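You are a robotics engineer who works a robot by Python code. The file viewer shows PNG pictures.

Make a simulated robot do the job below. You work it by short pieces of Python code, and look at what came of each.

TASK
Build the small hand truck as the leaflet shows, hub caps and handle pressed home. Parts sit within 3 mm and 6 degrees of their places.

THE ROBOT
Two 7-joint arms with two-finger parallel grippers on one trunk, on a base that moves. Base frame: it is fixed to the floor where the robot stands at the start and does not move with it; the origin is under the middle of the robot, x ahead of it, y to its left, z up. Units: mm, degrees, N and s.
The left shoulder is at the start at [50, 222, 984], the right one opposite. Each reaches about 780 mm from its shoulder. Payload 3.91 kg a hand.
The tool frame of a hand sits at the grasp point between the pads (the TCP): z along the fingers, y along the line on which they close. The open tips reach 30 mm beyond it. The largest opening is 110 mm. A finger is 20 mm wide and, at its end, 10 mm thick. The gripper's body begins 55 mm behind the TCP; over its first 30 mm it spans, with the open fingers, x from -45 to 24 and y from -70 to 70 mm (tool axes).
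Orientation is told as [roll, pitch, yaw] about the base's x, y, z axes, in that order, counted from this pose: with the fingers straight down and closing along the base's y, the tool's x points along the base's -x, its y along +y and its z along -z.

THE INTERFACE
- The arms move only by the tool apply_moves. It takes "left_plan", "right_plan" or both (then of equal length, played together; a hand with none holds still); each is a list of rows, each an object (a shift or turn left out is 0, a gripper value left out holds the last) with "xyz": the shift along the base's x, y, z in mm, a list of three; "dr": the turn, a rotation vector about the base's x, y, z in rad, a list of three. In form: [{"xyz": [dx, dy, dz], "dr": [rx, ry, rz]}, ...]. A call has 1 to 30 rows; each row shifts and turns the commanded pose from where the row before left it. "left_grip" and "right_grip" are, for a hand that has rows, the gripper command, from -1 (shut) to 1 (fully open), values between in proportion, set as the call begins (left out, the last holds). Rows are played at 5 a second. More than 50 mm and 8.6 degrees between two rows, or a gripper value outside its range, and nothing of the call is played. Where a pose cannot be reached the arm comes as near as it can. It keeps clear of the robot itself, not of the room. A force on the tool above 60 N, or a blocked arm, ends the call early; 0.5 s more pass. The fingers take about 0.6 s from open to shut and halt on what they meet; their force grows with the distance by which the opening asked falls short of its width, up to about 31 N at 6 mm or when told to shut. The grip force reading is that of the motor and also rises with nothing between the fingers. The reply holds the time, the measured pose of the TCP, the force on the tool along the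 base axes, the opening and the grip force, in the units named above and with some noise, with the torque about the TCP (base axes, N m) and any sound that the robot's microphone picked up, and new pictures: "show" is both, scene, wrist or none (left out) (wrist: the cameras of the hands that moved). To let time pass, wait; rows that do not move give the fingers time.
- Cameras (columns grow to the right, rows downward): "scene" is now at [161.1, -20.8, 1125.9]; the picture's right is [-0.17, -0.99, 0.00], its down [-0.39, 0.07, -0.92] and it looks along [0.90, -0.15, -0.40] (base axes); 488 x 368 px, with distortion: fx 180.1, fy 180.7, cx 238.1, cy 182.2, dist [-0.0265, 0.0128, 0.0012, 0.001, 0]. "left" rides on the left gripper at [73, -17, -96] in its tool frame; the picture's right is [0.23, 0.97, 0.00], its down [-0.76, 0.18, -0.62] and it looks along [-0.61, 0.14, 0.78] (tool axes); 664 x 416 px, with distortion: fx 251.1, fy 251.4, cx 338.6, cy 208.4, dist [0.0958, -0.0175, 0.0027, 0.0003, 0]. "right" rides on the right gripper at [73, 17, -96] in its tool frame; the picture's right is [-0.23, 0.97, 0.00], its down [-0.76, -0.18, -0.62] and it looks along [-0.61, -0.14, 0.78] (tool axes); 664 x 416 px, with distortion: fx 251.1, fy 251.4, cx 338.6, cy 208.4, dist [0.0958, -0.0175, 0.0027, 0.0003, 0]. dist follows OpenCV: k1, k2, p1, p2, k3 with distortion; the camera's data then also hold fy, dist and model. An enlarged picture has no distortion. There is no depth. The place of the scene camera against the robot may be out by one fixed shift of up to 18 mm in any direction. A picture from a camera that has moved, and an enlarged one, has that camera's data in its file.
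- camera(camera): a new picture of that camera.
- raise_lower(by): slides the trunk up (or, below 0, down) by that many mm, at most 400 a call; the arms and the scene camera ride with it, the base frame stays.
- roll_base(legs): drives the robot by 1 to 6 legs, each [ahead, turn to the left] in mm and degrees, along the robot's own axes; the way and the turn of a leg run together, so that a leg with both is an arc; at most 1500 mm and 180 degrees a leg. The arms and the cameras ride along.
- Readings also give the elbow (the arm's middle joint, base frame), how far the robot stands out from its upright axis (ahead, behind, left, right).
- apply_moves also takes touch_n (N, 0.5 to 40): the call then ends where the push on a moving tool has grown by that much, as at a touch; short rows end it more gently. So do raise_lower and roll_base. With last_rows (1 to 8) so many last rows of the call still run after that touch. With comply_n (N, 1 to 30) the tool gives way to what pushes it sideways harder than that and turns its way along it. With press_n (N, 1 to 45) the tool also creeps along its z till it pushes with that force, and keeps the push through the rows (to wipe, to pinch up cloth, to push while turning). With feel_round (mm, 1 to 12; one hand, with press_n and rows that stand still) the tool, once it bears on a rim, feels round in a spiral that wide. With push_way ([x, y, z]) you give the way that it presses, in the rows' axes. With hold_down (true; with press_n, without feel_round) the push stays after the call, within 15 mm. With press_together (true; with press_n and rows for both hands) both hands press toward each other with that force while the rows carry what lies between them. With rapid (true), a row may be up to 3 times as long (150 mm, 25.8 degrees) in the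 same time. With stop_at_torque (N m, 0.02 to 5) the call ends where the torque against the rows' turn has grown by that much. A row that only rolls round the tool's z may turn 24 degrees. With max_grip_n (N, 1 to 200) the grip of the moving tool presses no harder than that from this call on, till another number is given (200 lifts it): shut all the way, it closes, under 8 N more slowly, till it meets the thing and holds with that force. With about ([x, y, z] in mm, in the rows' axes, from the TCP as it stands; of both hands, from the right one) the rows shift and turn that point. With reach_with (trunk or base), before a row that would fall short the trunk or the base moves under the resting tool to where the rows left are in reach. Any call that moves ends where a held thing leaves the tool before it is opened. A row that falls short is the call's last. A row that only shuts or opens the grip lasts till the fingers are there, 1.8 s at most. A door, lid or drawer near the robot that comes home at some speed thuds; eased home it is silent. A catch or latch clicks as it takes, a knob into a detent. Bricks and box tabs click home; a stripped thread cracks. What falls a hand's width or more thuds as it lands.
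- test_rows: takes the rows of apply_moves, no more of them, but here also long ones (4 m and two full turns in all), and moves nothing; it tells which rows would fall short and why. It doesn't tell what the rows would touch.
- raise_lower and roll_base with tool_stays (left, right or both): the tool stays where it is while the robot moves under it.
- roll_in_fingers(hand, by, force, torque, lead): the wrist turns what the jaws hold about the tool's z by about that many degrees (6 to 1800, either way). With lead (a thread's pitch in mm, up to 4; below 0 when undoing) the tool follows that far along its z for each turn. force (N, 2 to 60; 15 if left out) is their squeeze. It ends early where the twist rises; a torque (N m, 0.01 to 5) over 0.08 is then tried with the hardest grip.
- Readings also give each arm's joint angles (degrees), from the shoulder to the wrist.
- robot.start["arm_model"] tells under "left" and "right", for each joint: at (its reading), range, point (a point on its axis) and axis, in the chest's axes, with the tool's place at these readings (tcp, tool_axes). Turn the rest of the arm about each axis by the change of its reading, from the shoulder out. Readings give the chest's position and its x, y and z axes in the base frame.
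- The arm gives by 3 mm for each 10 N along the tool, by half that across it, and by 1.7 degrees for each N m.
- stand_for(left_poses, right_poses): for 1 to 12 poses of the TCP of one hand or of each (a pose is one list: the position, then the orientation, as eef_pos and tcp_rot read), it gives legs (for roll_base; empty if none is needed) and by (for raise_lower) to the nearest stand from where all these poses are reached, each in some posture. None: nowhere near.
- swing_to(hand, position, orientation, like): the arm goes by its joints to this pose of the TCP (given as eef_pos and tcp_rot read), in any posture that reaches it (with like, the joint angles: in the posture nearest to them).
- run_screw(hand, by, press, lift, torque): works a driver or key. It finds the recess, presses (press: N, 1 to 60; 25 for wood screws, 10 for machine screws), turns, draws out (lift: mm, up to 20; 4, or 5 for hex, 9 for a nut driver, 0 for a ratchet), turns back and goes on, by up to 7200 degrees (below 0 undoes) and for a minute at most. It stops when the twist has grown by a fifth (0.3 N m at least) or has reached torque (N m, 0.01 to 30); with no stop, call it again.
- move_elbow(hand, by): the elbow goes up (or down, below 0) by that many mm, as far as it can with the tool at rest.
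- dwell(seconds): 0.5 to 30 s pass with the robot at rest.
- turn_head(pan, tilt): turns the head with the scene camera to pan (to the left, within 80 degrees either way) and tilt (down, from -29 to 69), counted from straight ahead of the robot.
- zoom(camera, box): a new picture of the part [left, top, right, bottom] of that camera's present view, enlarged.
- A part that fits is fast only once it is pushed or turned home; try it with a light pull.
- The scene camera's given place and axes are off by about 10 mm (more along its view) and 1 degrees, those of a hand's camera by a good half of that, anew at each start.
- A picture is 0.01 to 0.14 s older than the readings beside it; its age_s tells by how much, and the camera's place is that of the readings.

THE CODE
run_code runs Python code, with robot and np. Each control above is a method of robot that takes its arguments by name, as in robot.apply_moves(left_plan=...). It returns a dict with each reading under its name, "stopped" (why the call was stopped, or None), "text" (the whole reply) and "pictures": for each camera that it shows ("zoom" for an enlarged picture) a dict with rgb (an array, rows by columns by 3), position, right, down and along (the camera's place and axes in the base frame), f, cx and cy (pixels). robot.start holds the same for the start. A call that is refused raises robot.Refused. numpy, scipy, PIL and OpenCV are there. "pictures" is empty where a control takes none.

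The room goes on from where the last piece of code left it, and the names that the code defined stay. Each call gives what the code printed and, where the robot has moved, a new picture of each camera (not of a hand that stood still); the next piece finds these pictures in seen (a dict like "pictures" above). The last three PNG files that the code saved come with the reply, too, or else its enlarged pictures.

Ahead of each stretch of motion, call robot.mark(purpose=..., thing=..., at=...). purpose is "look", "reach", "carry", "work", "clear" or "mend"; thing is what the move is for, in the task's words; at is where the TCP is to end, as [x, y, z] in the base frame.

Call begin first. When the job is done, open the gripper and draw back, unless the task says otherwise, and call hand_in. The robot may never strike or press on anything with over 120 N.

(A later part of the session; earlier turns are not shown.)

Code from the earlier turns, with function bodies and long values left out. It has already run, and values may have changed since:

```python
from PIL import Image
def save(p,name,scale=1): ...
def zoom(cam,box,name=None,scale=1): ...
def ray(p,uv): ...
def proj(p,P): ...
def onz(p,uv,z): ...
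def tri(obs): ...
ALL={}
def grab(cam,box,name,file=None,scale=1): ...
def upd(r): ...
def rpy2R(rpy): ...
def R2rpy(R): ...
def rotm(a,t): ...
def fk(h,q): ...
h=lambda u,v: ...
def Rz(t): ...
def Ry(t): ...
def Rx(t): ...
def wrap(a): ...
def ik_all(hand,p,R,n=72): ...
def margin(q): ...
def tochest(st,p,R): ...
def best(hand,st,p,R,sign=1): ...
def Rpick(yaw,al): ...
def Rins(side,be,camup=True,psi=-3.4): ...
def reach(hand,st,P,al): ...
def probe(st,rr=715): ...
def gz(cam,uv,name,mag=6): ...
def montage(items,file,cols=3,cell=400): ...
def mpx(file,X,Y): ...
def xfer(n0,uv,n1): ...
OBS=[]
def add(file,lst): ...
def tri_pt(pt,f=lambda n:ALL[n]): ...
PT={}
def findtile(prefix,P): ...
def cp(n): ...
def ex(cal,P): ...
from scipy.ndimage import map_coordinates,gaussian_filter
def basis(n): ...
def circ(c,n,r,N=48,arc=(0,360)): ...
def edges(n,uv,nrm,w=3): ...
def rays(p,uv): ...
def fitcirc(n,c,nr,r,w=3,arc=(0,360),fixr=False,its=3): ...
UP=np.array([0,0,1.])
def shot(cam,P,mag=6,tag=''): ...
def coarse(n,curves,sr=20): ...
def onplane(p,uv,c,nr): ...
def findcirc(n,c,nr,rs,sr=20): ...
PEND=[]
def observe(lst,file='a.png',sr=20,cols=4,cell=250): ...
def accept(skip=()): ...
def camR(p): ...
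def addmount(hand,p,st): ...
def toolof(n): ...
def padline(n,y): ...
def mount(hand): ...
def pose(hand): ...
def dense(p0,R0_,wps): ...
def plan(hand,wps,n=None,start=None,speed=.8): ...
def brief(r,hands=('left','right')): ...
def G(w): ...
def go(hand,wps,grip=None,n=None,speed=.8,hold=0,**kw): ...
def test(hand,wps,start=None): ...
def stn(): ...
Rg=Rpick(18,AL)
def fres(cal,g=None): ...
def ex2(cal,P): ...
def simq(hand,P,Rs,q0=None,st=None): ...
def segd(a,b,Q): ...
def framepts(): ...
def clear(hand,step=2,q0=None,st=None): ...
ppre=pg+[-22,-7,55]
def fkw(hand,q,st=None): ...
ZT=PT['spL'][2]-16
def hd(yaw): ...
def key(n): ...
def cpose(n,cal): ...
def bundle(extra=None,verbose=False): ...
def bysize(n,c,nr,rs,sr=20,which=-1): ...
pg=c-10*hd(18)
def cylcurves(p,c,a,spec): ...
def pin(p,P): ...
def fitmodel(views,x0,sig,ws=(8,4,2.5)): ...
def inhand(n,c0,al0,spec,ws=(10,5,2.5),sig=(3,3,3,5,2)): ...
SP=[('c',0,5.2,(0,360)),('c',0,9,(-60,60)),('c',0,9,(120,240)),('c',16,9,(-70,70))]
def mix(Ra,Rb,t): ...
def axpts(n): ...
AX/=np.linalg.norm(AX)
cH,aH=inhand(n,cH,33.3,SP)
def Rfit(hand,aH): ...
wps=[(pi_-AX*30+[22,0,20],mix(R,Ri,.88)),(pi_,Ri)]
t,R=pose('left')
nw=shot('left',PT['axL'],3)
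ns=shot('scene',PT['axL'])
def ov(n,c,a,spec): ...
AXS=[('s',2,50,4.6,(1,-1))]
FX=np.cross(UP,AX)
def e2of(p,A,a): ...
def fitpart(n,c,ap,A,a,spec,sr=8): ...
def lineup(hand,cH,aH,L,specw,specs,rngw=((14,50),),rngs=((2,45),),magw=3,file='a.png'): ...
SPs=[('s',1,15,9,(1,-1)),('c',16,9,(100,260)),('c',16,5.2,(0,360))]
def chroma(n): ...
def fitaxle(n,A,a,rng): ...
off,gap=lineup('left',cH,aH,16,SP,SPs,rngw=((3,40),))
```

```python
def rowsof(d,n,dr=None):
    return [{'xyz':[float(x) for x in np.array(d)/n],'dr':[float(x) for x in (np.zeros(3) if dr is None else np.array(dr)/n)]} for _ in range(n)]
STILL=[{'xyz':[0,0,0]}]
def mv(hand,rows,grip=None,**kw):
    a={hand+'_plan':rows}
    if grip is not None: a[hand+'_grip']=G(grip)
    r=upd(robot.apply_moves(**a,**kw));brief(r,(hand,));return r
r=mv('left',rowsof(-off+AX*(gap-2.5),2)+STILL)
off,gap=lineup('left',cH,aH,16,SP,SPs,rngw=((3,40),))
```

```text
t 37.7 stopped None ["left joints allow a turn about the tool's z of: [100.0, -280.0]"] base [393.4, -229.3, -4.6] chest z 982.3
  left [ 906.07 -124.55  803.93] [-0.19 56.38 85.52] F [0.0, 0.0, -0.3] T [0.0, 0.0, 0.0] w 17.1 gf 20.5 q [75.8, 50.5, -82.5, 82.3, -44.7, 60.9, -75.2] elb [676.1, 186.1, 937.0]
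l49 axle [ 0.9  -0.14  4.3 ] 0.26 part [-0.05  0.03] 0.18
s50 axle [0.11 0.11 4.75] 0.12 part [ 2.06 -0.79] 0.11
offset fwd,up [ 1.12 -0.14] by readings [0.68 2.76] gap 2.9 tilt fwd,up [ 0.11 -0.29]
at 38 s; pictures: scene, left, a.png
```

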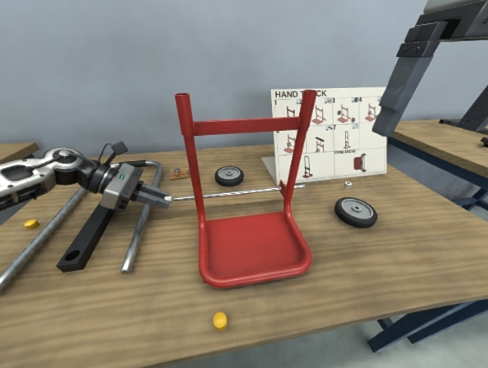

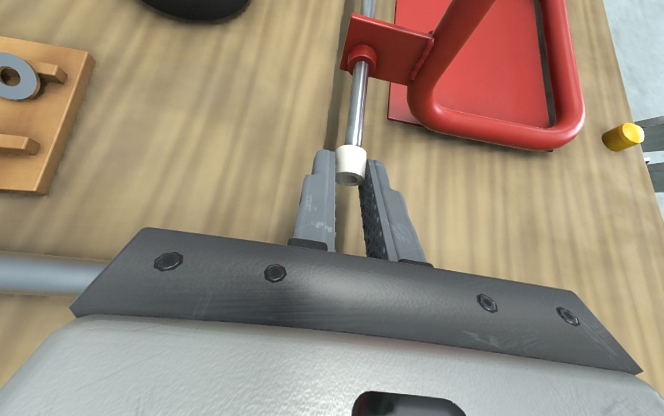

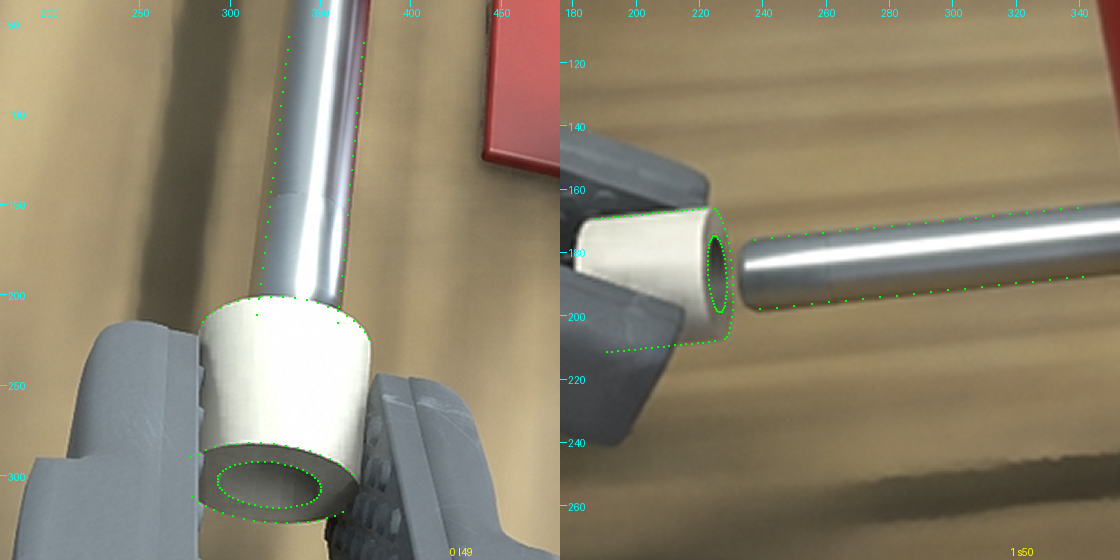

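```python
def profile(n,A,a,rng):
    p=cp(n);e2=e2of(p,A,a);d=np.arange(-10,10.01,.05);s=np.concatenate([np.linspace(r0,r1,30) for r0,r1 in rng])
    uv=pin(p,(A+d[:,None,None]*e2+s[None,:,None]*a).reshape(-1,3));im=p['rgb'].astype(np.float32)
    V=np.stack([map_coordinates(im[...,k],[uv[:,1],uv[:,0]],order=3,mode='nearest') for k in range(3)],-1).reshape(len(d),len(s),3);return d,V
def fitaxle(n,A,a,rng):
    p=cp(n);e2=e2of(p,A,a);d,V=profile(n,A,a,rng);g=np.sqrt(np.linalg.norm(np.gradient(gaussian_filter(V.mean(1),(1,0)),axis=0),axis=1))
    sc,x0,r_=max((np.interp(x-r_,d,g)+np.interp(x+r_,d,g),x,r_) for x in np.arange(-3.5,3.5,.025) for r_ in np.arange(4.6,4.92,.025))
    uv=pin(p,np.vstack(cylcurves(p,A+e2*x0,a,[('s',r0,r1,r_,(1,-1)) for r0,r1 in rng])));fitmodel.items=[(n,uv.mean(0),100,uv)];return np.array([x0,0,r_]),sc,e2
ims=[]
for n in('l47','l49','s48'):
    d,V=profile(n,PT['axL'],AX,((6,38),));ims.append(np.repeat(np.repeat(V.transpose(1,0,2),5,0),3,1));print(n,fitaxle(n,PT['axL'],AX,((14,38),))[:2],fitaxle(n,PT['axL'],AX,((6,11),))[:2])
Image.fromarray(np.vstack(ims).clip(0,255).astype(np.uint8)).save('b.png')
off,gap=lineup('left',cH,aH,16,SP,SPs,rngw=((7,30),),magw=4)
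```

```text
l47 (array([0.4, 0. , 4.9]), np.float64(5.347640514371285)) (array([-0.  ,  0.  ,  4.65]), np.float64(8.228533506392056))
l49 (array([0.1, 0. , 4.7]), np.float64(5.952883243560271)) (array([0.02, 0.  , 4.68]), np.float64(8.073734760283143))
s48 (array([0.25, 0.  , 4.9 ]), np.float64(4.595817804336093)) (array([0.25, 0.  , 4.9 ]), np.float64(4.844027996062703))
l51 axle [0.07 0.   4.68] 7.1 part [-0.04  0.01] 0.18
s52 axle [0.25 0.   4.9 ] 4.64 part [ 2.06 -0.79] 0.15
offset fwd,up [0.41 0.63] by readings [0.68 2.76] gap 2.9 tilt fwd,up [ 0.11 -0.29]
at 38 s; pictures: b.png, a.png
```

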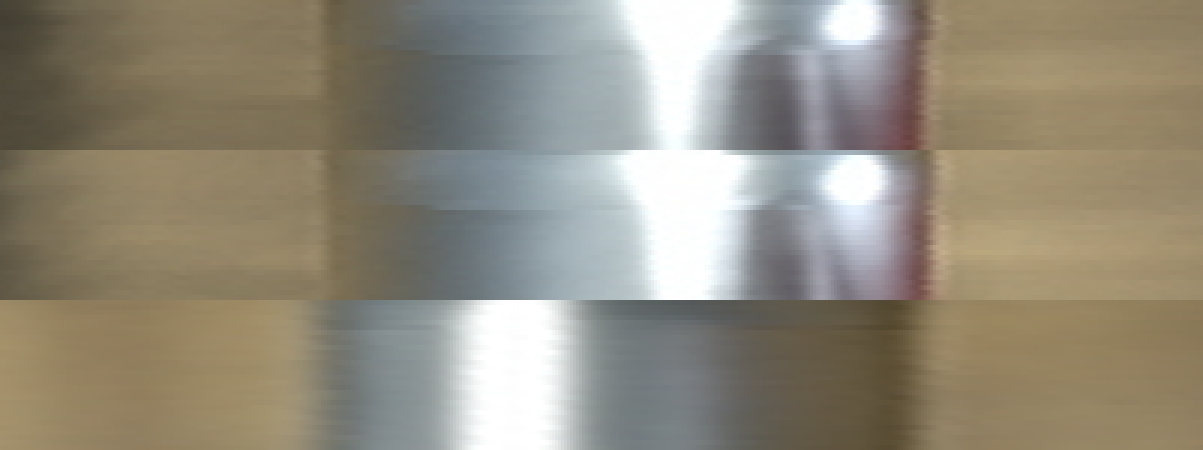

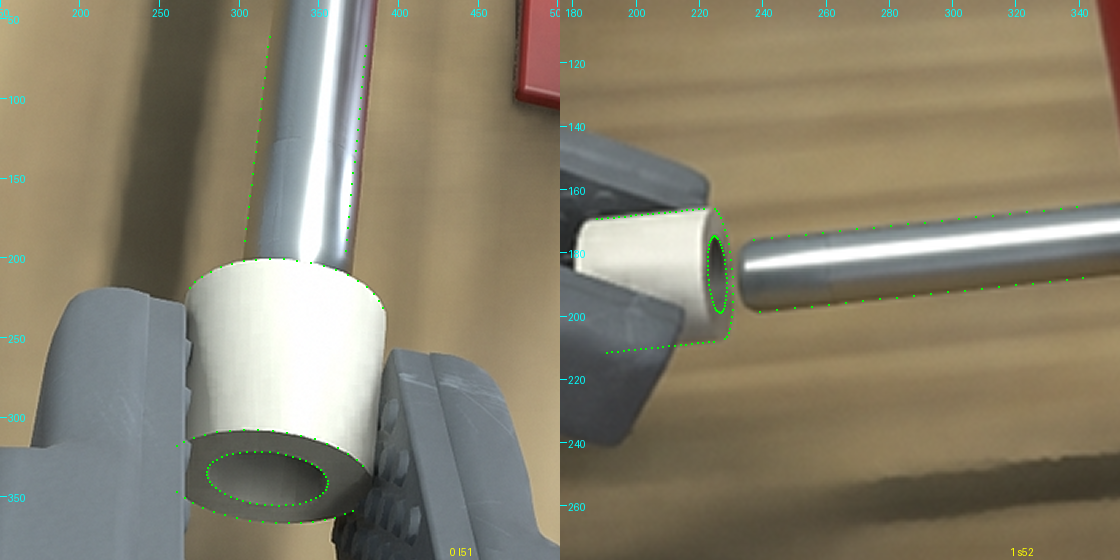

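```python
def fitaxle(n,A,a,rng):
    p=cp(n);e2=e2of(p,A,a);d,V=profile(n,A,a,rng);g=np.sqrt(np.linalg.norm(np.gradient(gaussian_filter(V.mean(1),(1,0)),axis=0),axis=1))
    sc,x0,r_=max((np.interp(x-r_,d,g)*np.interp(x+r_,d,g),x,r_) for x in np.arange(-3,3,.025) for r_ in np.arange(4.95,5.08,.025))
    uv=pin(p,np.vstack(cylcurves(p,A+e2*x0,a,[('s',r0,r1,r_,(1,-1)) for r0,r1 in rng])));fitmodel.items=[(n,uv.mean(0),100,uv)];return np.array([x0,0,r_]),sc,e2
off,gap=lineup('left',cH,aH,16,SP,SPs,rngw=((7,30),),magw=4)
assert np.linalg.norm(off)<1.3
r=mv('left',rowsof(-off+AX*1,1)+rowsof(AX*6,3)+rowsof(AX*16,4),touch_n=4)
```

```text
l53 axle [0.45 0.   5.05] 12.25 part [-0.03  0.  ] 0.19
s54 axle [0.25 0.   5.  ] 5.69 part [ 2.07 -0.79] 0.15
offset fwd,up [0.73 0.35] by readings [0.68 2.76] gap 2.9 tilt fwd,up [ 0.11 -0.29]
t 39.7 stopped None ["left joints allow a turn about the tool's z of: [110.0, -280.0]"] base [393.4, -229.3, -4.6] chest z 982.6
  left [ 905.31 -147.44  803.72] [-0.07 56.34 85.55] F [-1.7, 0.4, 0.3] T [0.01, 0.0, -0.02] w 17.1 gf 20.4 q [76.9, 48.2, -84.4, 83.3, -45.0, 57.9, -73.2] elb [684.7, 174.3, 940.1]
at 40 s; pictures: scene, left, a.png
```

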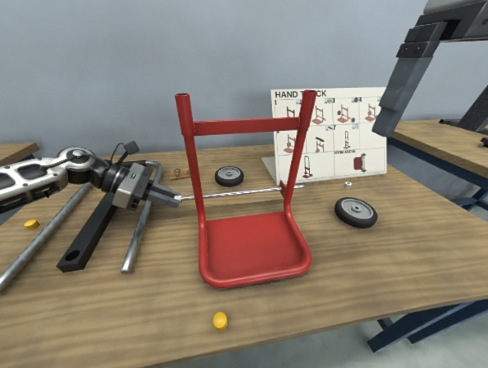

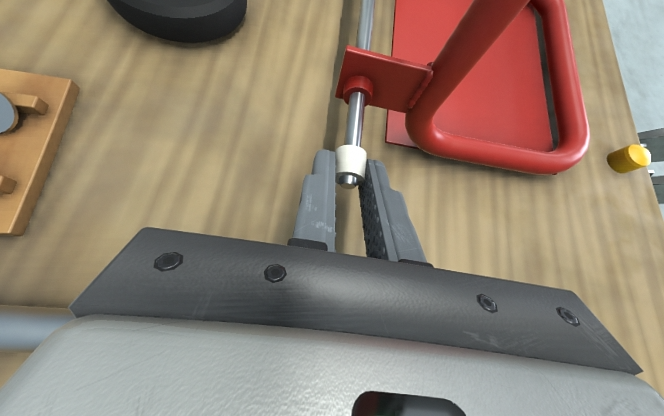

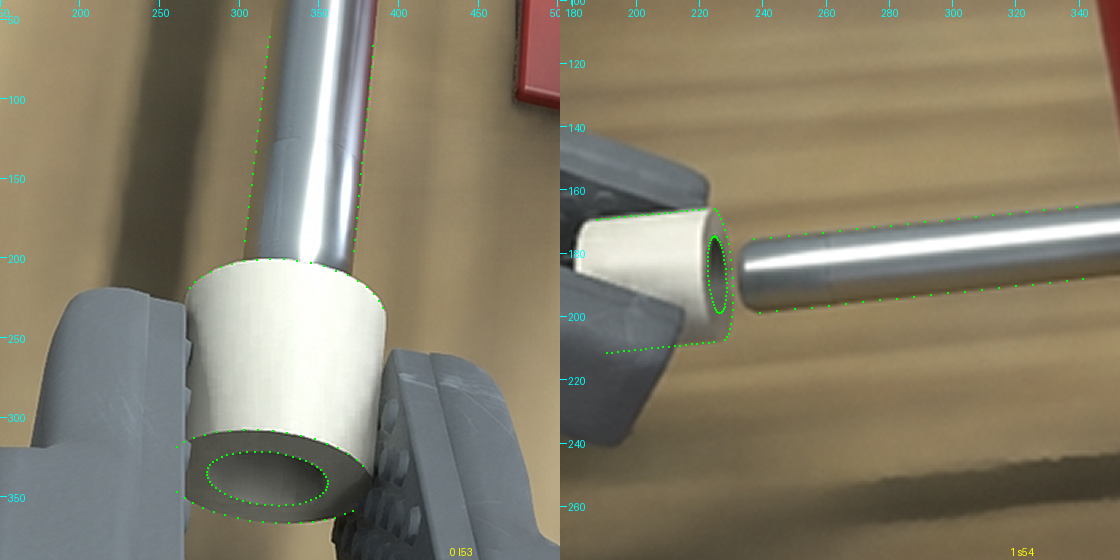

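```python
r=mv('left',rowsof(AX*36-FX*.25,7)+rowsof(AX*4,3),touch_n=3.5)
t,R=pose('left');n=shot('left',t+R@[8,0,30],4);save(ALL[n],'a.png')
observe([('scene','postL'),('scene','postR')],'b.png')
```

```text
t 42.0 stopped None ["left joints allow a turn about the tool's z of: [110.0, -280.0]"] base [393.4, -229.2, -4.6] chest z 982.6
  left [ 900.62 -186.21  803.38] [-0.03 56.41 85.67] F [0.6, 2.2, 0.5] T [-0.04, -0.02, 0.01] w 17.1 gf 20.5 q [77.4, 44.0, -85.2, 84.5, -47.5, 53.8, -68.9] elb [696.0, 158.8, 934.4]
0 s56postL [-0.35  0.12  0.  ] [np.float64(19.35)] 0.06
1 s57postR [ 0.69 -0.01  0.  ] [np.float64(19.6)] 0.12
at 42 s; pictures: scene, left, a.png, b.png
```

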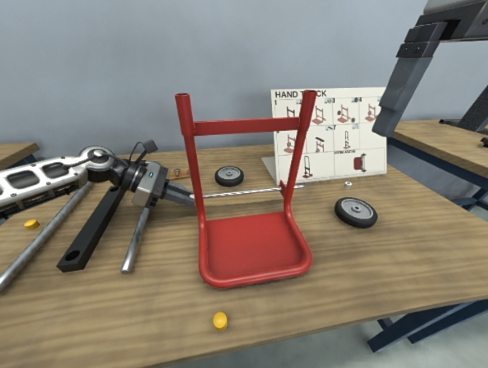

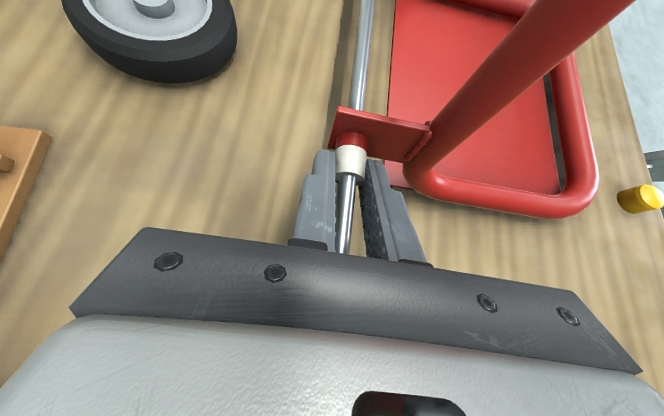

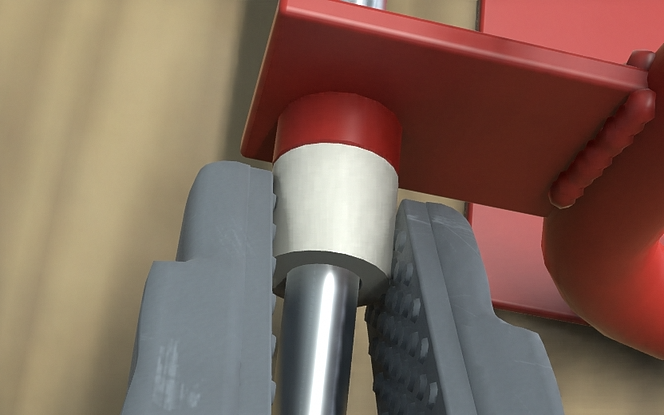

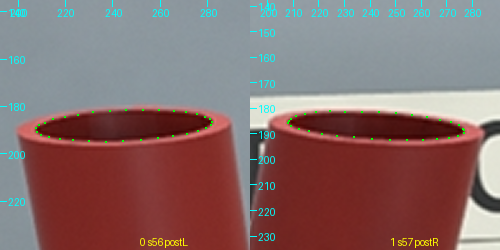

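```python
PEND.clear()
observe([('left','hubB')],'b.png');PEND.clear()
pL=t-R[:,2]*90+[8,0,0]
robot.mark(purpose='clear',thing='left spacer',at=[float(x) for x in pL])
r=mv('left',STILL*2+plan('left',[(pL,R)]),grip=32)
print('leaf',[onz(cp('s2'),uv,738.6) for uv in((303,193.5),(416,194))])
ZT=738.6
YW=-12;Rg=Rpick(YW,33);pg=PT['spR']-10*hd(YW);pg[2]=ZT+34.7;ppre=pg-hd(YW)*14+[0,0,38]
t,R=pose('right');wps=[([800,-640,930],mix(R,Rg,.65)),(ppre,Rg)]
test('right',wps+[(pg,Rg)]);clear('right')
```

```text
left hubB not in view
Traceback (most recent call last):
  File "code43", line 2, in <module>
    observe([('left','hubB')],'b.png');PEND.clear()
    ~~~~~~~^^^^^^^^^^^^^^^^^^^^^^^^^^^
  File "code21", line 29, in observe
    montage(items,file,min(cols,len(items)),cell)
    ~~~~~~~^^^^^^^^^^^^^^^^^^^^^^^^^^^^^^^^^^^^^^
  File "code16", line 9, in montage
    rows=(len(items)+cols-1)//cols; M=Image.new('RGB',(cols*cell,rows*cell))
         ~~~~~~~~~~~~~~~~~~~^^~~~~
ZeroDivisionError: integer division or modulo by zero
at 42 s; pictures: none, as the robot has not moved
```

```python
t,R=pose('left');pL=t-R[:,2]*90+[8,0,0]
robot.mark(purpose='clear',thing='left spacer',at=[float(x) for x in pL])
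r=mv('left',STILL*2+plan('left',[(pL,R)]),grip=32)
print('leaf',[onz(cp('s2'),uv,738.6) for uv in((303,193.5),(416,194))])
ZT=738.6
YW=-12;Rg=Rpick(YW,33);pg=PT['spR']-10*hd(YW);pg[2]=ZT+34.7;ppre=pg-hd(YW)*12+[0,0,32]
t,R=pose('right');wps=[([800,-640,930],mix(R,Rg,.65)),(ppre,Rg)]
test('right',wps+[(pg,Rg)]);clear('right')
```

```text
t 43.9 stopped None ["left joints allow a turn about the tool's z of: [110.0, -270.0]"] base [393.4, -229.3, -4.6] chest z 982.2
  left [ 915.95 -112.27  851.86] [-0.22 56.43 85.58] F [-0.1, -0.1, 0.2] T [0.02, 0.02, -0.02] w 32.0 gf 0.1 q [82.4, 51.3, -83.2, 80.8, -42.3, 65.6, -72.5] elb [678.8, 189.1, 958.0]
leaf [array([ 952.33, -475.17,  738.6 ]), array([ 939.65, -899.39,  738.6 ])]
13 every row is in reach
0 [ 683. -510. 1051.] [  -8.  132.   42.  109.  -41.   98. -138.] elb [ 451. -672. 1185.] up/fore/wr 413 260 190 hand 122 e 0.0
2 [ 712. -547. 1027.] [ -10.  127.   38.  110.  -51.   94. -141.] elb [ 451. -690. 1164.] up/fore/wr 413 246 179 hand 96 e 0.0
4 [ 750. -592.  989.] [ -12.  121.   33.  110.  -63.   86. -144.] elb [ 453. -710. 1136.] up/fore/wr 413 231 180 hand 92 e 0.0
6 [ 788. -630.  944.] [ -17.  116.   29.  109.  -75.   75. -145.] elb [ 458. -724. 1109.] up/fore/wr 413 222 196 hand 118 e 0.0
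8 [ 827. -661.  895.] [ -25.  114.   26.  106.  -84.   63. -145.] elb [ 473. -729. 1092.] up/fore/wr 410 221 214 hand 142 e 0.0
10 [ 863. -685.  840.] [ -37.  116.   25.  100.  -90.   48. -143.] elb [ 498. -727. 1081.] up/fore/wr 403 231 230 hand 158 e 0.0
12 [ 888. -695.  785.] [ -49.  120.   26.   95.  -96.   35. -137.] elb [ 532. -719. 1070.] up/fore/wr 388 234 234 hand 162 e 0.0
13 [ 892. -695.  773.] [ -52.  121.   26.   94.  -97.   33. -136.] elb [ 539. -717. 1067.] up/fore/wr 383 234 234 hand 162 e 0.0
at 44 s; pictures: scene, left
```

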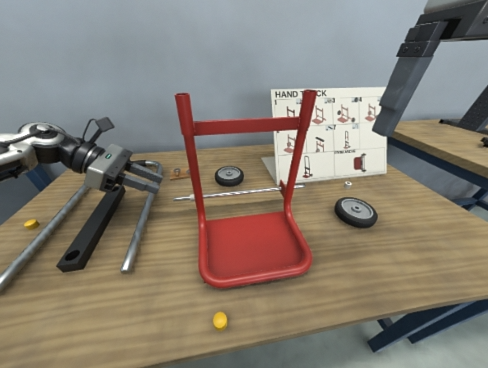

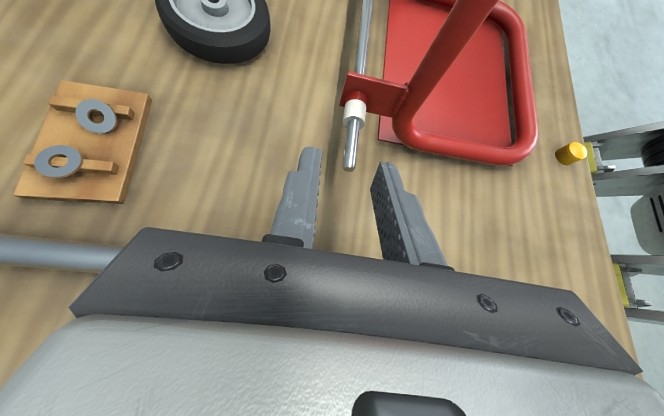

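```python
observe([('left','w1'),('left','hubB'),('left','capR')],'b.png',sr=40);LP=list(PEND)
nW=shot('left',(PT['w1']+PT['w2'])/2,3);nW2=shot('left',PT['w2']);sW2=shot('scene',PT['w2']);save(ALL[nW],'c.png',1.5);print(nW,nW2,sW2)
robot.mark(purpose='reach',thing='right spacer',at=[float(x) for x in pg])
r=go('right',wps,grip=40,hold=1)
n=shot('right',PT['spR']);c,ds,e=bysize(n,PT['spR'],UP,(5.2,9.0),40);print(c,c-PT['spR'],ds,e)
observe([('right','spR')],sr=40)
```

```text
0 l59w1 [ 2.22 -1.85  0.  ] [np.float64(10.69), np.float64(25.07)] 0.03
1 l60hubB [ 1.65 -2.71  0.  ] [np.float64(10.54), np.float64(22.07)] 0.02
2 l61capR [-2.22 -2.25  0.  ] [np.float64(21.24)] 0.04
l62 l63 s64
t 46.7 stopped None ["right joints allow a turn about the tool's z of: [310.0, -30.0]"] base [393.4, -229.3, -4.6] chest z 982.2
  right [ 877.78 -693.52  806.8 ] [ -0.32 -32.93 -11.72] F [-1.4, -0.2, -0.5] T [-0.01, 0.01, -0.05] w 39.8 gf 0.1 q [-43.5, 118.5, 24.1, 97.9, -95.3, 38.4, -137.5] elb [517.8, -722.6, 1080.5]
  err [-2.55 -0.62  1.5 ] [-0.25  0.12  0.1 ]
[ 902.25 -698.8   754.16] [ 0.4  -1.32 -0.44] [np.float64(10.41), np.float64(18.0)] 0.018962453516046196
0 r66spR [-0.21 -1.15  0.  ] [np.float64(10.36), np.float64(17.92)] 0.02
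at 47 s; pictures: scene, right, b.png, c.png, a.png
```

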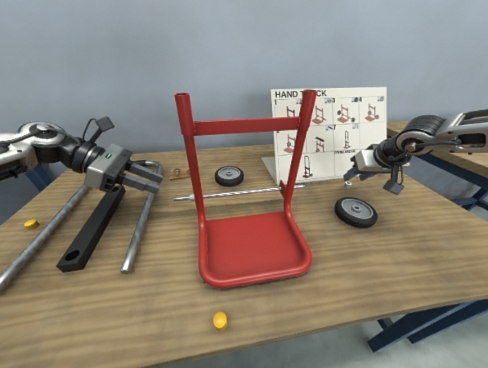

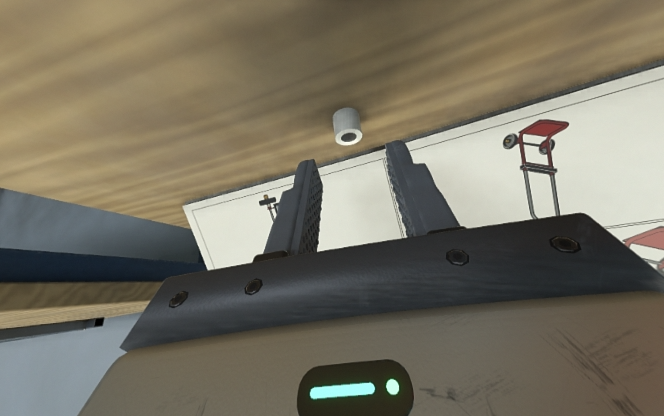

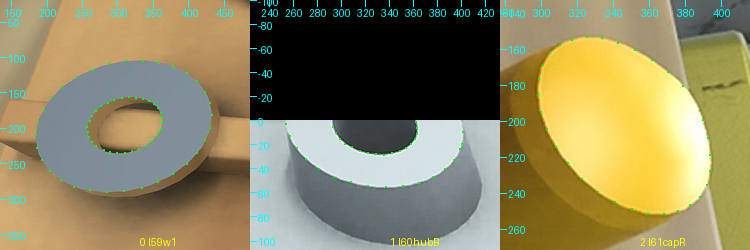

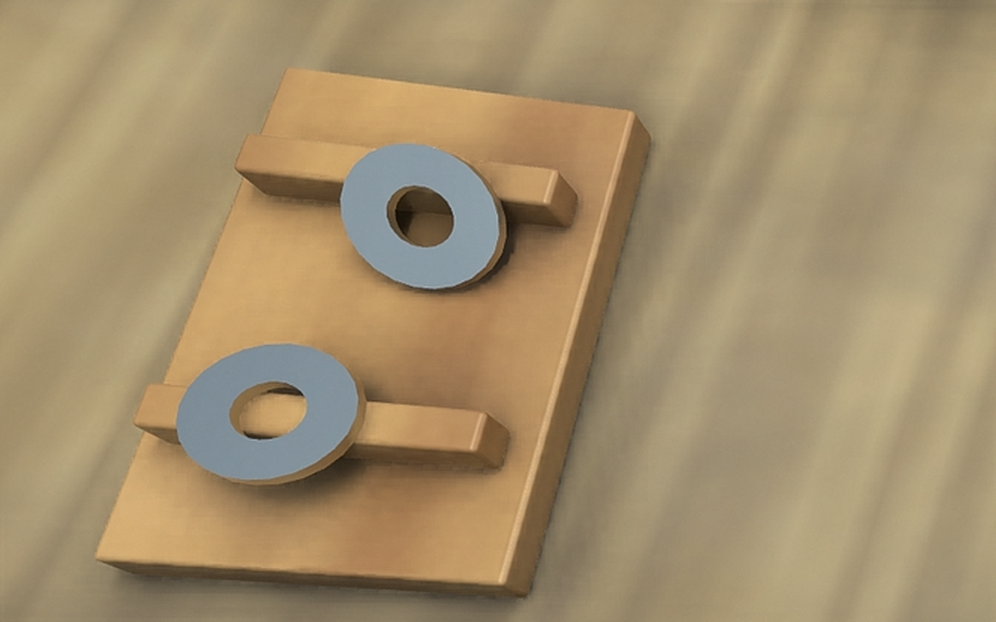

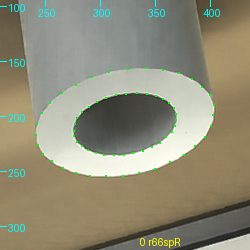

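```python
accept();OBS+= [LP[0],LP[2]]
pg=c-10*hd(YW);pg[2]=c[2]-16+34.7;t,R=pose('right')
r=go('right',[(pg+[-2,0,12],Rg),(pg,Rg)],n=4)
n=shot('right',c);c,ds,e=bysize(n,c,UP,(5.2,9.0),40);t,R=pose('right');print(c,ds,e,R.T@(c-t),(c-t)@hd(YW),t[2]-c[2]+16)
if abs((R.T@(c-t))[1])<2 and 7<(c-t)@hd(YW)<13 and t[2]-c[2]+16<37.5:
    r=mv('right',STILL,grip=0,max_grip_n=22)
    t,R=pose('right');n=shot('right',t+R@[5,0,25],5);cH,aH=inhand(n,R.T@(c-t)*[1,0,1],33,SP);montage(fitmodel.items,'a.png',1,500)
    Ri=Rfit('right',aH);pi_=PT['axR']+AX*7-Ri@(cH+16*aH)
    wps=[(t+[-10,6,45],mix(R,Ri,.05)),(pi_+AX*55+[-8,0,40],mix(R,Ri,.75)),(pi_,Ri)]
    test('right',wps+[(pi_-AX*67,Ri)]);clear('right')
```

```text
t 47.7 stopped None ["right joints allow a turn about the tool's z of: [310.0, -30.0]"] base [393.4, -229.3, -4.6] chest z 982.2
  right [ 892.74 -696.48  772.42] [  0.28 -32.92 -12.06] F [-0.1, 0.0, 1.3] T [0.0, -0.04, 0.0] w 39.8 gf 0.1 q [-51.7, 121.8, 25.2, 93.1, -95.4, 31.9, -136.0] elb [540.2, -713.3, 1069.4]
  err [ 0.27  0.24 -0.45] [0.25 0.03 0.09]
[ 903.16 -699.13  753.7 ] [np.float64(10.42), np.float64(18.0)] 0.029512661303373378 [ 1.15 -0.52 21.55] 10.748732268266393 34.71564946516298
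t 49.3 stopped None ["right joints allow a turn about the tool's z of: [310.0, -30.0]"] base [393.4, -229.3, -4.6] chest z 982.2
  right [ 893.04 -696.73  772.64] [  0.39 -32.94 -12.44] F [0.4, -0.3, -1.1] T [0.0, 0.01, -0.01] w 17.3 gf 18.2 q [-51.6, 121.9, 25.1, 93.2, -95.7, 32.0, -135.5] elb [540.9, -713.7, 1067.9]
in hand [ 1.4   0.12 20.89 33.13  0.35] 0.11537040511777298
22 every row is in reach
0 [ 893. -697.  773.] [ -51.  122.   25.   93.  -95.   32. -136.] elb [ 541. -715. 1070.] up/fore/wr 382 235 235 hand 164 e 0.0
2 [ 883. -690.  818.] [ -44.  120.   27.   94.  -84.   43. -141.] elb [ 524. -718. 1083.] up/fore/wr 391 235 235 hand 160 e 0.0
4 [ 877. -680.  826.] [ -45.  121.   30.   89.  -72.   50. -141.] elb [ 532. -714. 1085.] up/fore/wr 387 238 235 hand 160 e 0.0
6 [ 872. -670.  833.] [ -48.  123.   33.   84.  -61.   58. -140.] elb [ 541. -710. 1085.] up/fore/wr 381 245 233 hand 146 e 0.0
8 [ 868. -659.  837.] [ -51.  124.   35.   79.  -52.   64. -137.] elb [ 551. -706. 1083.] up/fore/wr 374 255 232 hand 135 e 0.0
10 [ 866. -647.  840.] [ -54.  126.   37.   74.  -43.   70. -133.] elb [ 561. -702. 1078.] up/fore/wr 367 266 230 hand 129 e 0.0
12 [ 864. -634.  841.] [ -57.  127.   39.   69.  -34.   74. -129.] elb [ 570. -700. 1070.] up/fore/wr 361 275 227 hand 128 e 0.0
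14 [ 863. -619.  842.] [ -61.  127.   40.   66.  -27.   77. -123.] elb [ 577. -699. 1062.] up/fore/wr 356 280 221 hand 132 e 0.0
16 [ 865. -601.  834.] [ -65.  127.   42.   64.  -19.   78. -117.] elb [ 584. -698. 1049.] up/fore/wr 351 283 213 hand 129 e 0.0
18 [ 871. -579.  809.] [ -66.  132.   33.   63.   -2.   76. -118.] elb [ 600. -686. 1051.] up/fore/wr 336 276 199 hand 103 e 18.6
20 [ 877. -531.  802.] [ -66.  136.   27.   69.   11.   70. -117.] elb [ 616. -671. 1056.] up/fore/wr 316 242 157 hand 51 e 9.2
22 [ 880. -491.  802.] [ -66.  139.   28.   74.   12.   64. -116.] elb [ 625. -662. 1060.] up/fore/wr 304 206 119 hand 12 e 0.0
at 49 s; pictures: scene, right, a.png
```

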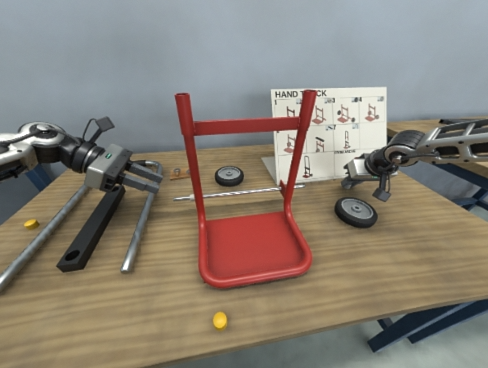

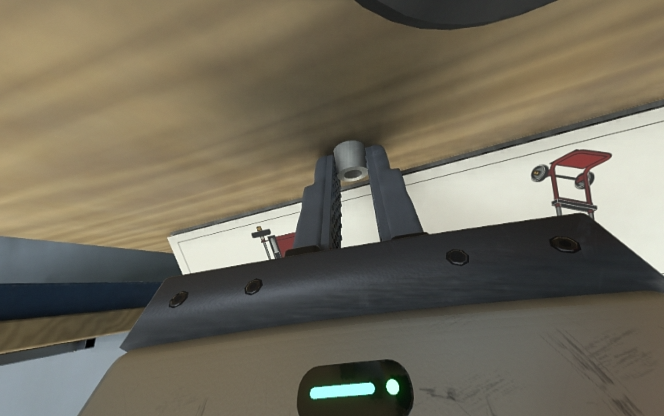

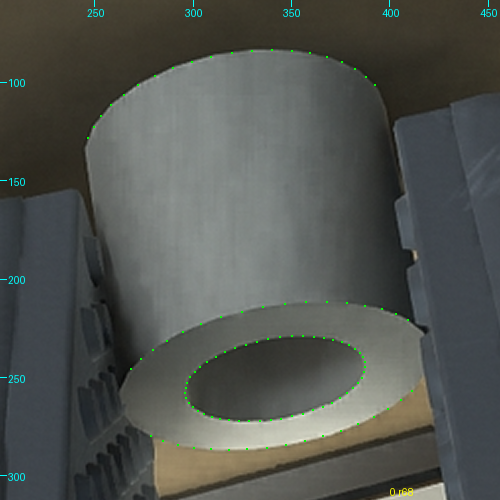

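```python
LTL,e=tri([(cp('s0_2_0'),h(490,104)),(cp('s4'),(270.5,89))]);LB0,LB1=np.array([952.3,-475.2,738.6]),np.array([939.6,-899.4,738.6])
LN=np.cross(LB1-LB0,LTL-LB0);LN/=np.linalg.norm(LN);LN*=-np.sign(LN[0]);print(LTL,e,LN)
def handpts(hand,w):
    s=-1 if hand=='left' else 1
    B=lambda lo,hi:[[x,y,z] for x in(lo[0],hi[0]) for y in(lo[1],hi[1]) for z in(lo[2],hi[2])]
    return np.array(B([-45,-72,-100],[24,72,-55])+B([-10,-w/2-10,0],[11,w/2+10,30])+B([-10,-w/2-15,-55],[11,w/2+15,10])+B([55,17*s-18,-118],[92,17*s+18,-82]))
def leafclear(hand,w):
    H=handpts(hand,w);W=np.einsum('nij,kj->nki',plan.R,H)+plan.P[:,None];print('leaflet',((W-LB0)@LN).min(1).round(),'\nlowest',(W[...,2].min(1)-ZT).round());return ((W-LB0)@LN).min()
plan('right',wps)
assert leafclear('right',18)>12
robot.mark(purpose='carry',thing='right spacer',at=[float(x) for x in pi_-AX*67])
r=go('right',wps,hold=1)
SPs2=[('s',1,15,9,(1,-1)),('c',0,9,(-90,90)),('c',16,9,(-90,90))]
off,gap=lineup('right',cH,aH,16,SP,SPs2,rngw=((7,35),),rngs=((3,25),),magw=4)
```

```text
[1108.11 -482.33 1004.22] [0.74, 0.74] [-0.86  0.03  0.51]
leaflet [29. 41. 61. 66. 71. 75. 78. 81. 84. 87. 87. 83. 80. 76. 73. 69. 63. 54. 44. 37. 33.] 
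lowest [ 3. 20. 47. 50. 53. 56. 59. 62. 64. 65. 65. 66. 67. 68. 69. 70. 66. 58. 49. 42. 38.]
t 54.0 stopped None ["right joints allow a turn about the tool's z of: [300.0, -40.0]"] base [393.4, -229.3, -4.6] chest z 984.5
  right [ 875.92 -557.15  798.63] [  0.11  56.65 -93.58] F [0.4, 0.4, -0.3] T [-0.02, 0.05, -0.01] w 17.3 gf 18.5 q [-66.5, 141.5, 15.7, 63.1, 21.3, 76.5, -124.4] elb [632.3, -656.5, 1060.9]
  err [ 1.02  0.9  -3.1 ] [-0.23 -0.05  0.5 ]
r69 axle [0.8 0.  5. ] 11.33 part [-0.    0.03] 0.19
s70 axle [0.02 0.   5.03] 6.96 part [-1.16 -0.07] 0.23
offset fwd,up [-0.2  -4.05] by readings [ 0.67 -3.24] gap 6.1 tilt fwd,up [-0.65 -0.22]
at 54 s; pictures: scene, right, a.png
```

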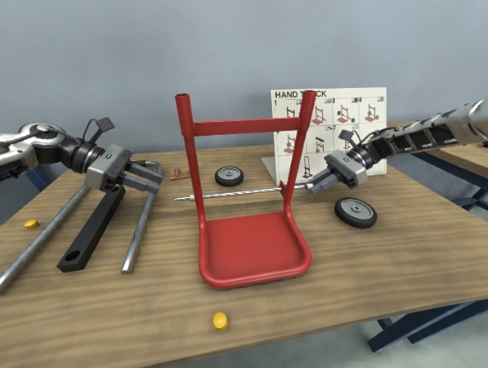

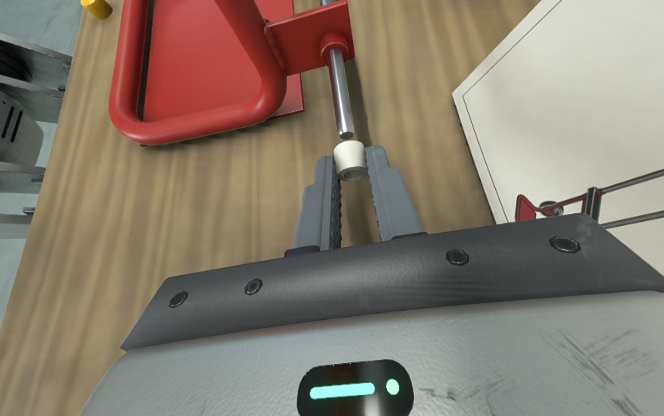

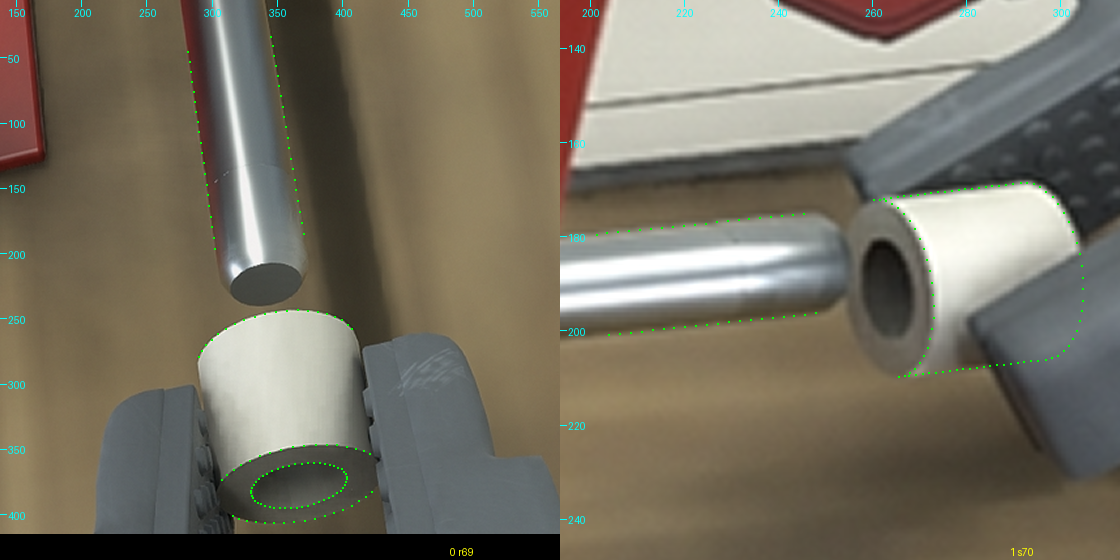

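```python
r=mv('right',rowsof(-off-AX*(gap-2.5),2,np.radians([0.1,0,-.4]))+STILL)
off,gap=lineup('right',cH,aH,16,SP,SPs2,rngw=((9,35),),rngs=((4,25),),magw=4)
```

```text
t 54.6 stopped None ["right joints allow a turn about the tool's z of: [300.0, -50.0]"] base [393.4, -229.3, -4.6] chest z 984.4
  right [ 876.37 -554.26  802.22] [  0.13  57.07 -94.22] F [0.1, -0.5, -0.3] T [-0.01, 0.01, 0.0] w 17.3 gf 18.6 q [-65.9, 141.1, 15.8, 64.0, 21.5, 75.9, -124.0] elb [629.3, -656.6, 1065.5]
r71 axle [1.05 0.   5.05] 11.92 part [-0.    0.04] 0.18
s72 axle [0.17 0.   5.03] 6.82 part [-1.62 -0.72] 0.2
offset fwd,up [ 0.16 -0.76] by readings [1.32 0.61] gap 3.8 tilt fwd,up [0.01 0.2 ]
at 55 s; pictures: scene, right, a.png
```

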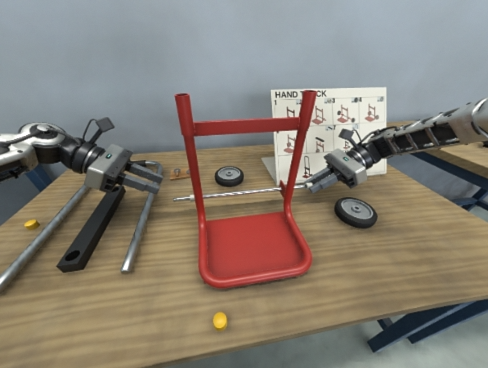

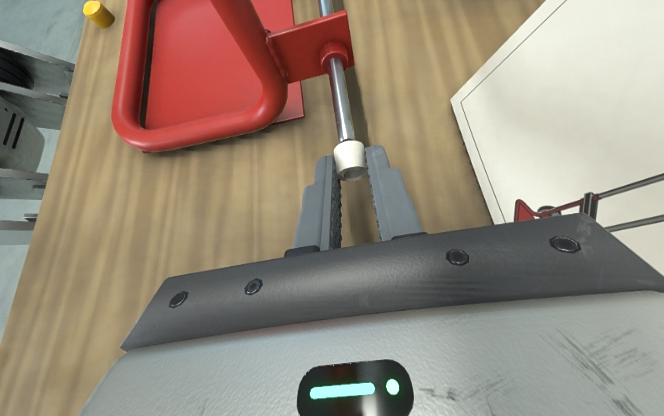

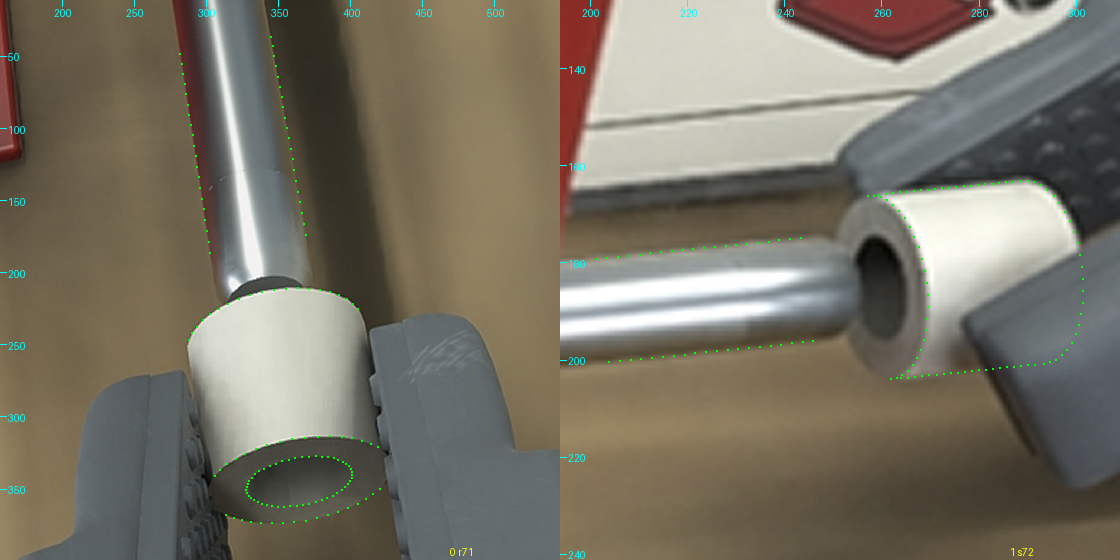

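```python
a=-AX
r=mv('right',rowsof(-off+a*(gap-2),1)+rowsof(a*6,3)+rowsof(a*52,11)+rowsof(a*4,3),touch_n=4)
t,R=pose('right');n=shot('right',t+R@[8,0,30],4);save(ALL[n],'a.png');print((t+R@(cH+16*aH)-PT['axR'])@a)
observe([('scene','postL'),('scene','postR')],'b.png');PEND.clear()
```

```text
t 56.4 stopped stopped in row 6 (right hand): the force on the tool changed by as much as was asked; the commanded pose now lies on the row's line, as far along as the tool got ["right joints allow a turn about the tool's z of: [300.0, -50.0]", "stopped in row 6 (right hand): the force on the tool changed by as much as was asked; the commanded pose now lies on the row's line, as far along as the tool got"] base [393.4, -229.2, -4.6] chest z 984.4
  right [ 877.03 -542.98  803.17] [  0.01  56.83 -94.48] F [1.1, 2.0, -2.9] T [-0.05, -0.02, 0.02] w 17.3 gf 18.1 q [-64.7, 141.6, 16.1, 66.6, 21.4, 73.6, -123.5] elb [624.6, -651.8, 1066.7]
8.172367483560341
0 s74postL [ 0.32 -0.07  0.  ] [np.float64(19.32)] 0.03
1 s75postR [ 0.49 -0.27  0.  ] [np.float64(19.57)] 0.14
at 56 s; pictures: scene, right, a.png, b.png
```

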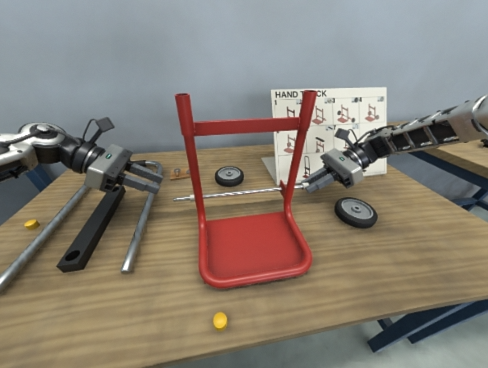

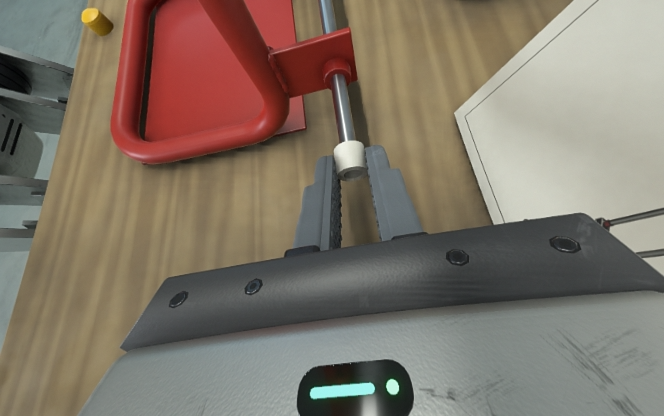

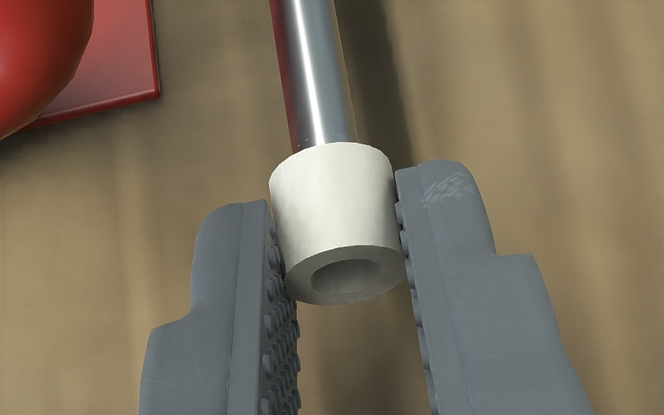

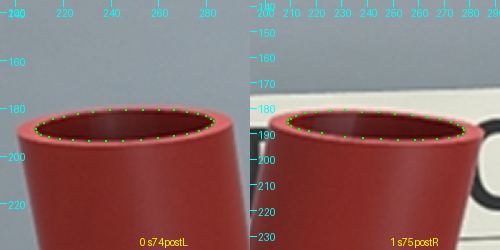

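```python
r=mv('right',rowsof(a*2+[.15,0,-.7],1)+rowsof(a*45,9)+rowsof(a*5,3),touch_n=5)
t,R=pose('right');n=shot('right',t+R@[8,0,30],4);save(ALL[n],'a.png');print((t+R@(cH+16*aH)-PT['axR'])@a)
observe([('scene','postL'),('scene','postR')],'b.png');PEND.clear()
```

```text
t 58.8 stopped stopped in row 10 (right hand): the force on the tool changed by as much as was asked; the commanded pose now lies on the row's line, as far along as the tool got ["right joints allow a turn about the tool's z of: [290.0, -50.0]", "stopped in row 10 (right hand): the force on the tool changed by as much as was asked; the commanded pose now lies on the row's line, as far along as the tool got"] base [393.4, -229.2, -4.6] chest z 983.9
  right [ 879.53 -507.42  802.33] [ -0.1   56.88 -94.33] F [-0.8, 1.0, -3.0] T [-0.04, -0.01, 0.02] w 17.3 gf 18.6 q [-64.2, 141.5, 21.1, 72.0, 18.5, 67.3, -120.3] elb [628.9, -651.9, 1067.4]
43.82762849795153
0 s77postL [ 0.26 -0.26  0.  ] [np.float64(19.29)] 0.04
1 s78postR [ 0.   -0.53  0.  ] [np.float64(19.62)] 0.07
at 59 s; pictures: scene, right, a.png, b.png
```

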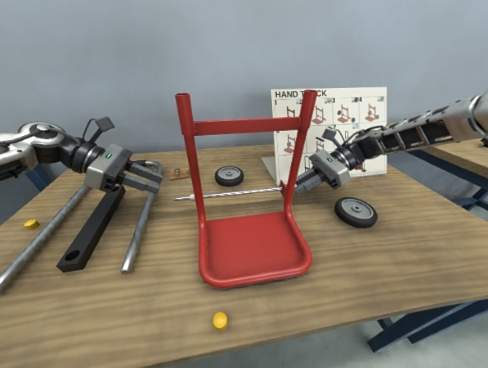

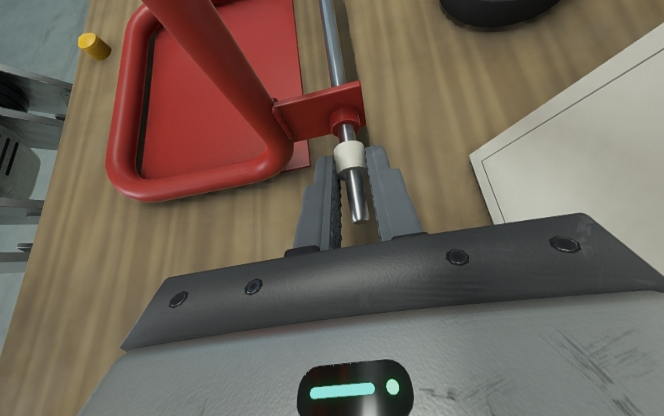

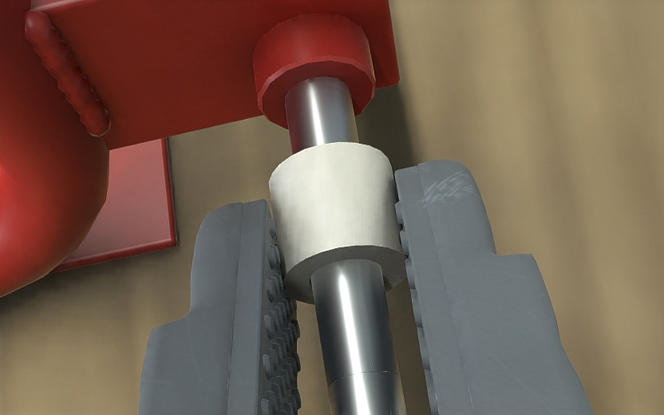

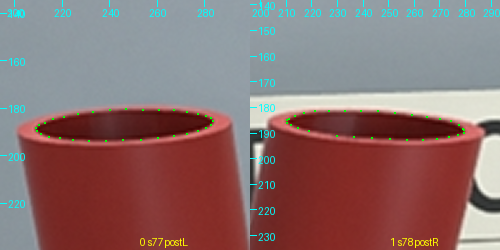

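```python
def collargap(n,P,a,g0):
    x,e=fitmodel([(n,lambda p,x:cylcurves(p,P+a*x[0]+FX*x[1],a,[('c',0,x[2],(-100,100)),('c',0,5,(-80,80))]))],[g0,0,9],[5,1,1],ws=(12,6,3));return x,e
x,e=collargap(n,t+R@(cH+16*aH),a,16);print(x,e)
g=float(np.clip(x[0],14.5,17.5))
r=mv('right',rowsof(a*(g-3)+[0,0,-.6],3)+rowsof(a*3.3,2),comply_n=2,touch_n=8)
t,R=pose('right');n=shot('right',t+R@[8,0,30],4);save(ALL[n],'a.png');print((t+R@(cH+16*aH)-PT['axR'])@a)
observe([('scene','postL'),('scene','postR')],'b.png');PEND.clear()
```

```text
[16.47  1.39  7.8 ] 0.5962845909218397
t 60.2 stopped None ["right joints allow a turn about the tool's z of: [290.0, -50.0]"] base [393.4, -229.3, -4.6] chest z 983.9
  right [ 881.04 -492.24  804.25] [  0.28  56.72 -94.18] F [1.6, -2.7, -2.8] T [-0.1, -0.03, -0.02] w 17.3 gf 18.4 q [-63.7, 142.4, 21.8, 74.2, 18.9, 64.7, -119.8] elb [630.8, -649.9, 1074.6]
59.04190582915592
0 s80postL [-0.54 -0.22  0.  ] [np.float64(19.22)] 0.1
1 s81postR [-0.35 -0.15  0.  ] [np.float64(19.53)] 0.01
at 60 s; pictures: scene, right, a.png, b.png
```

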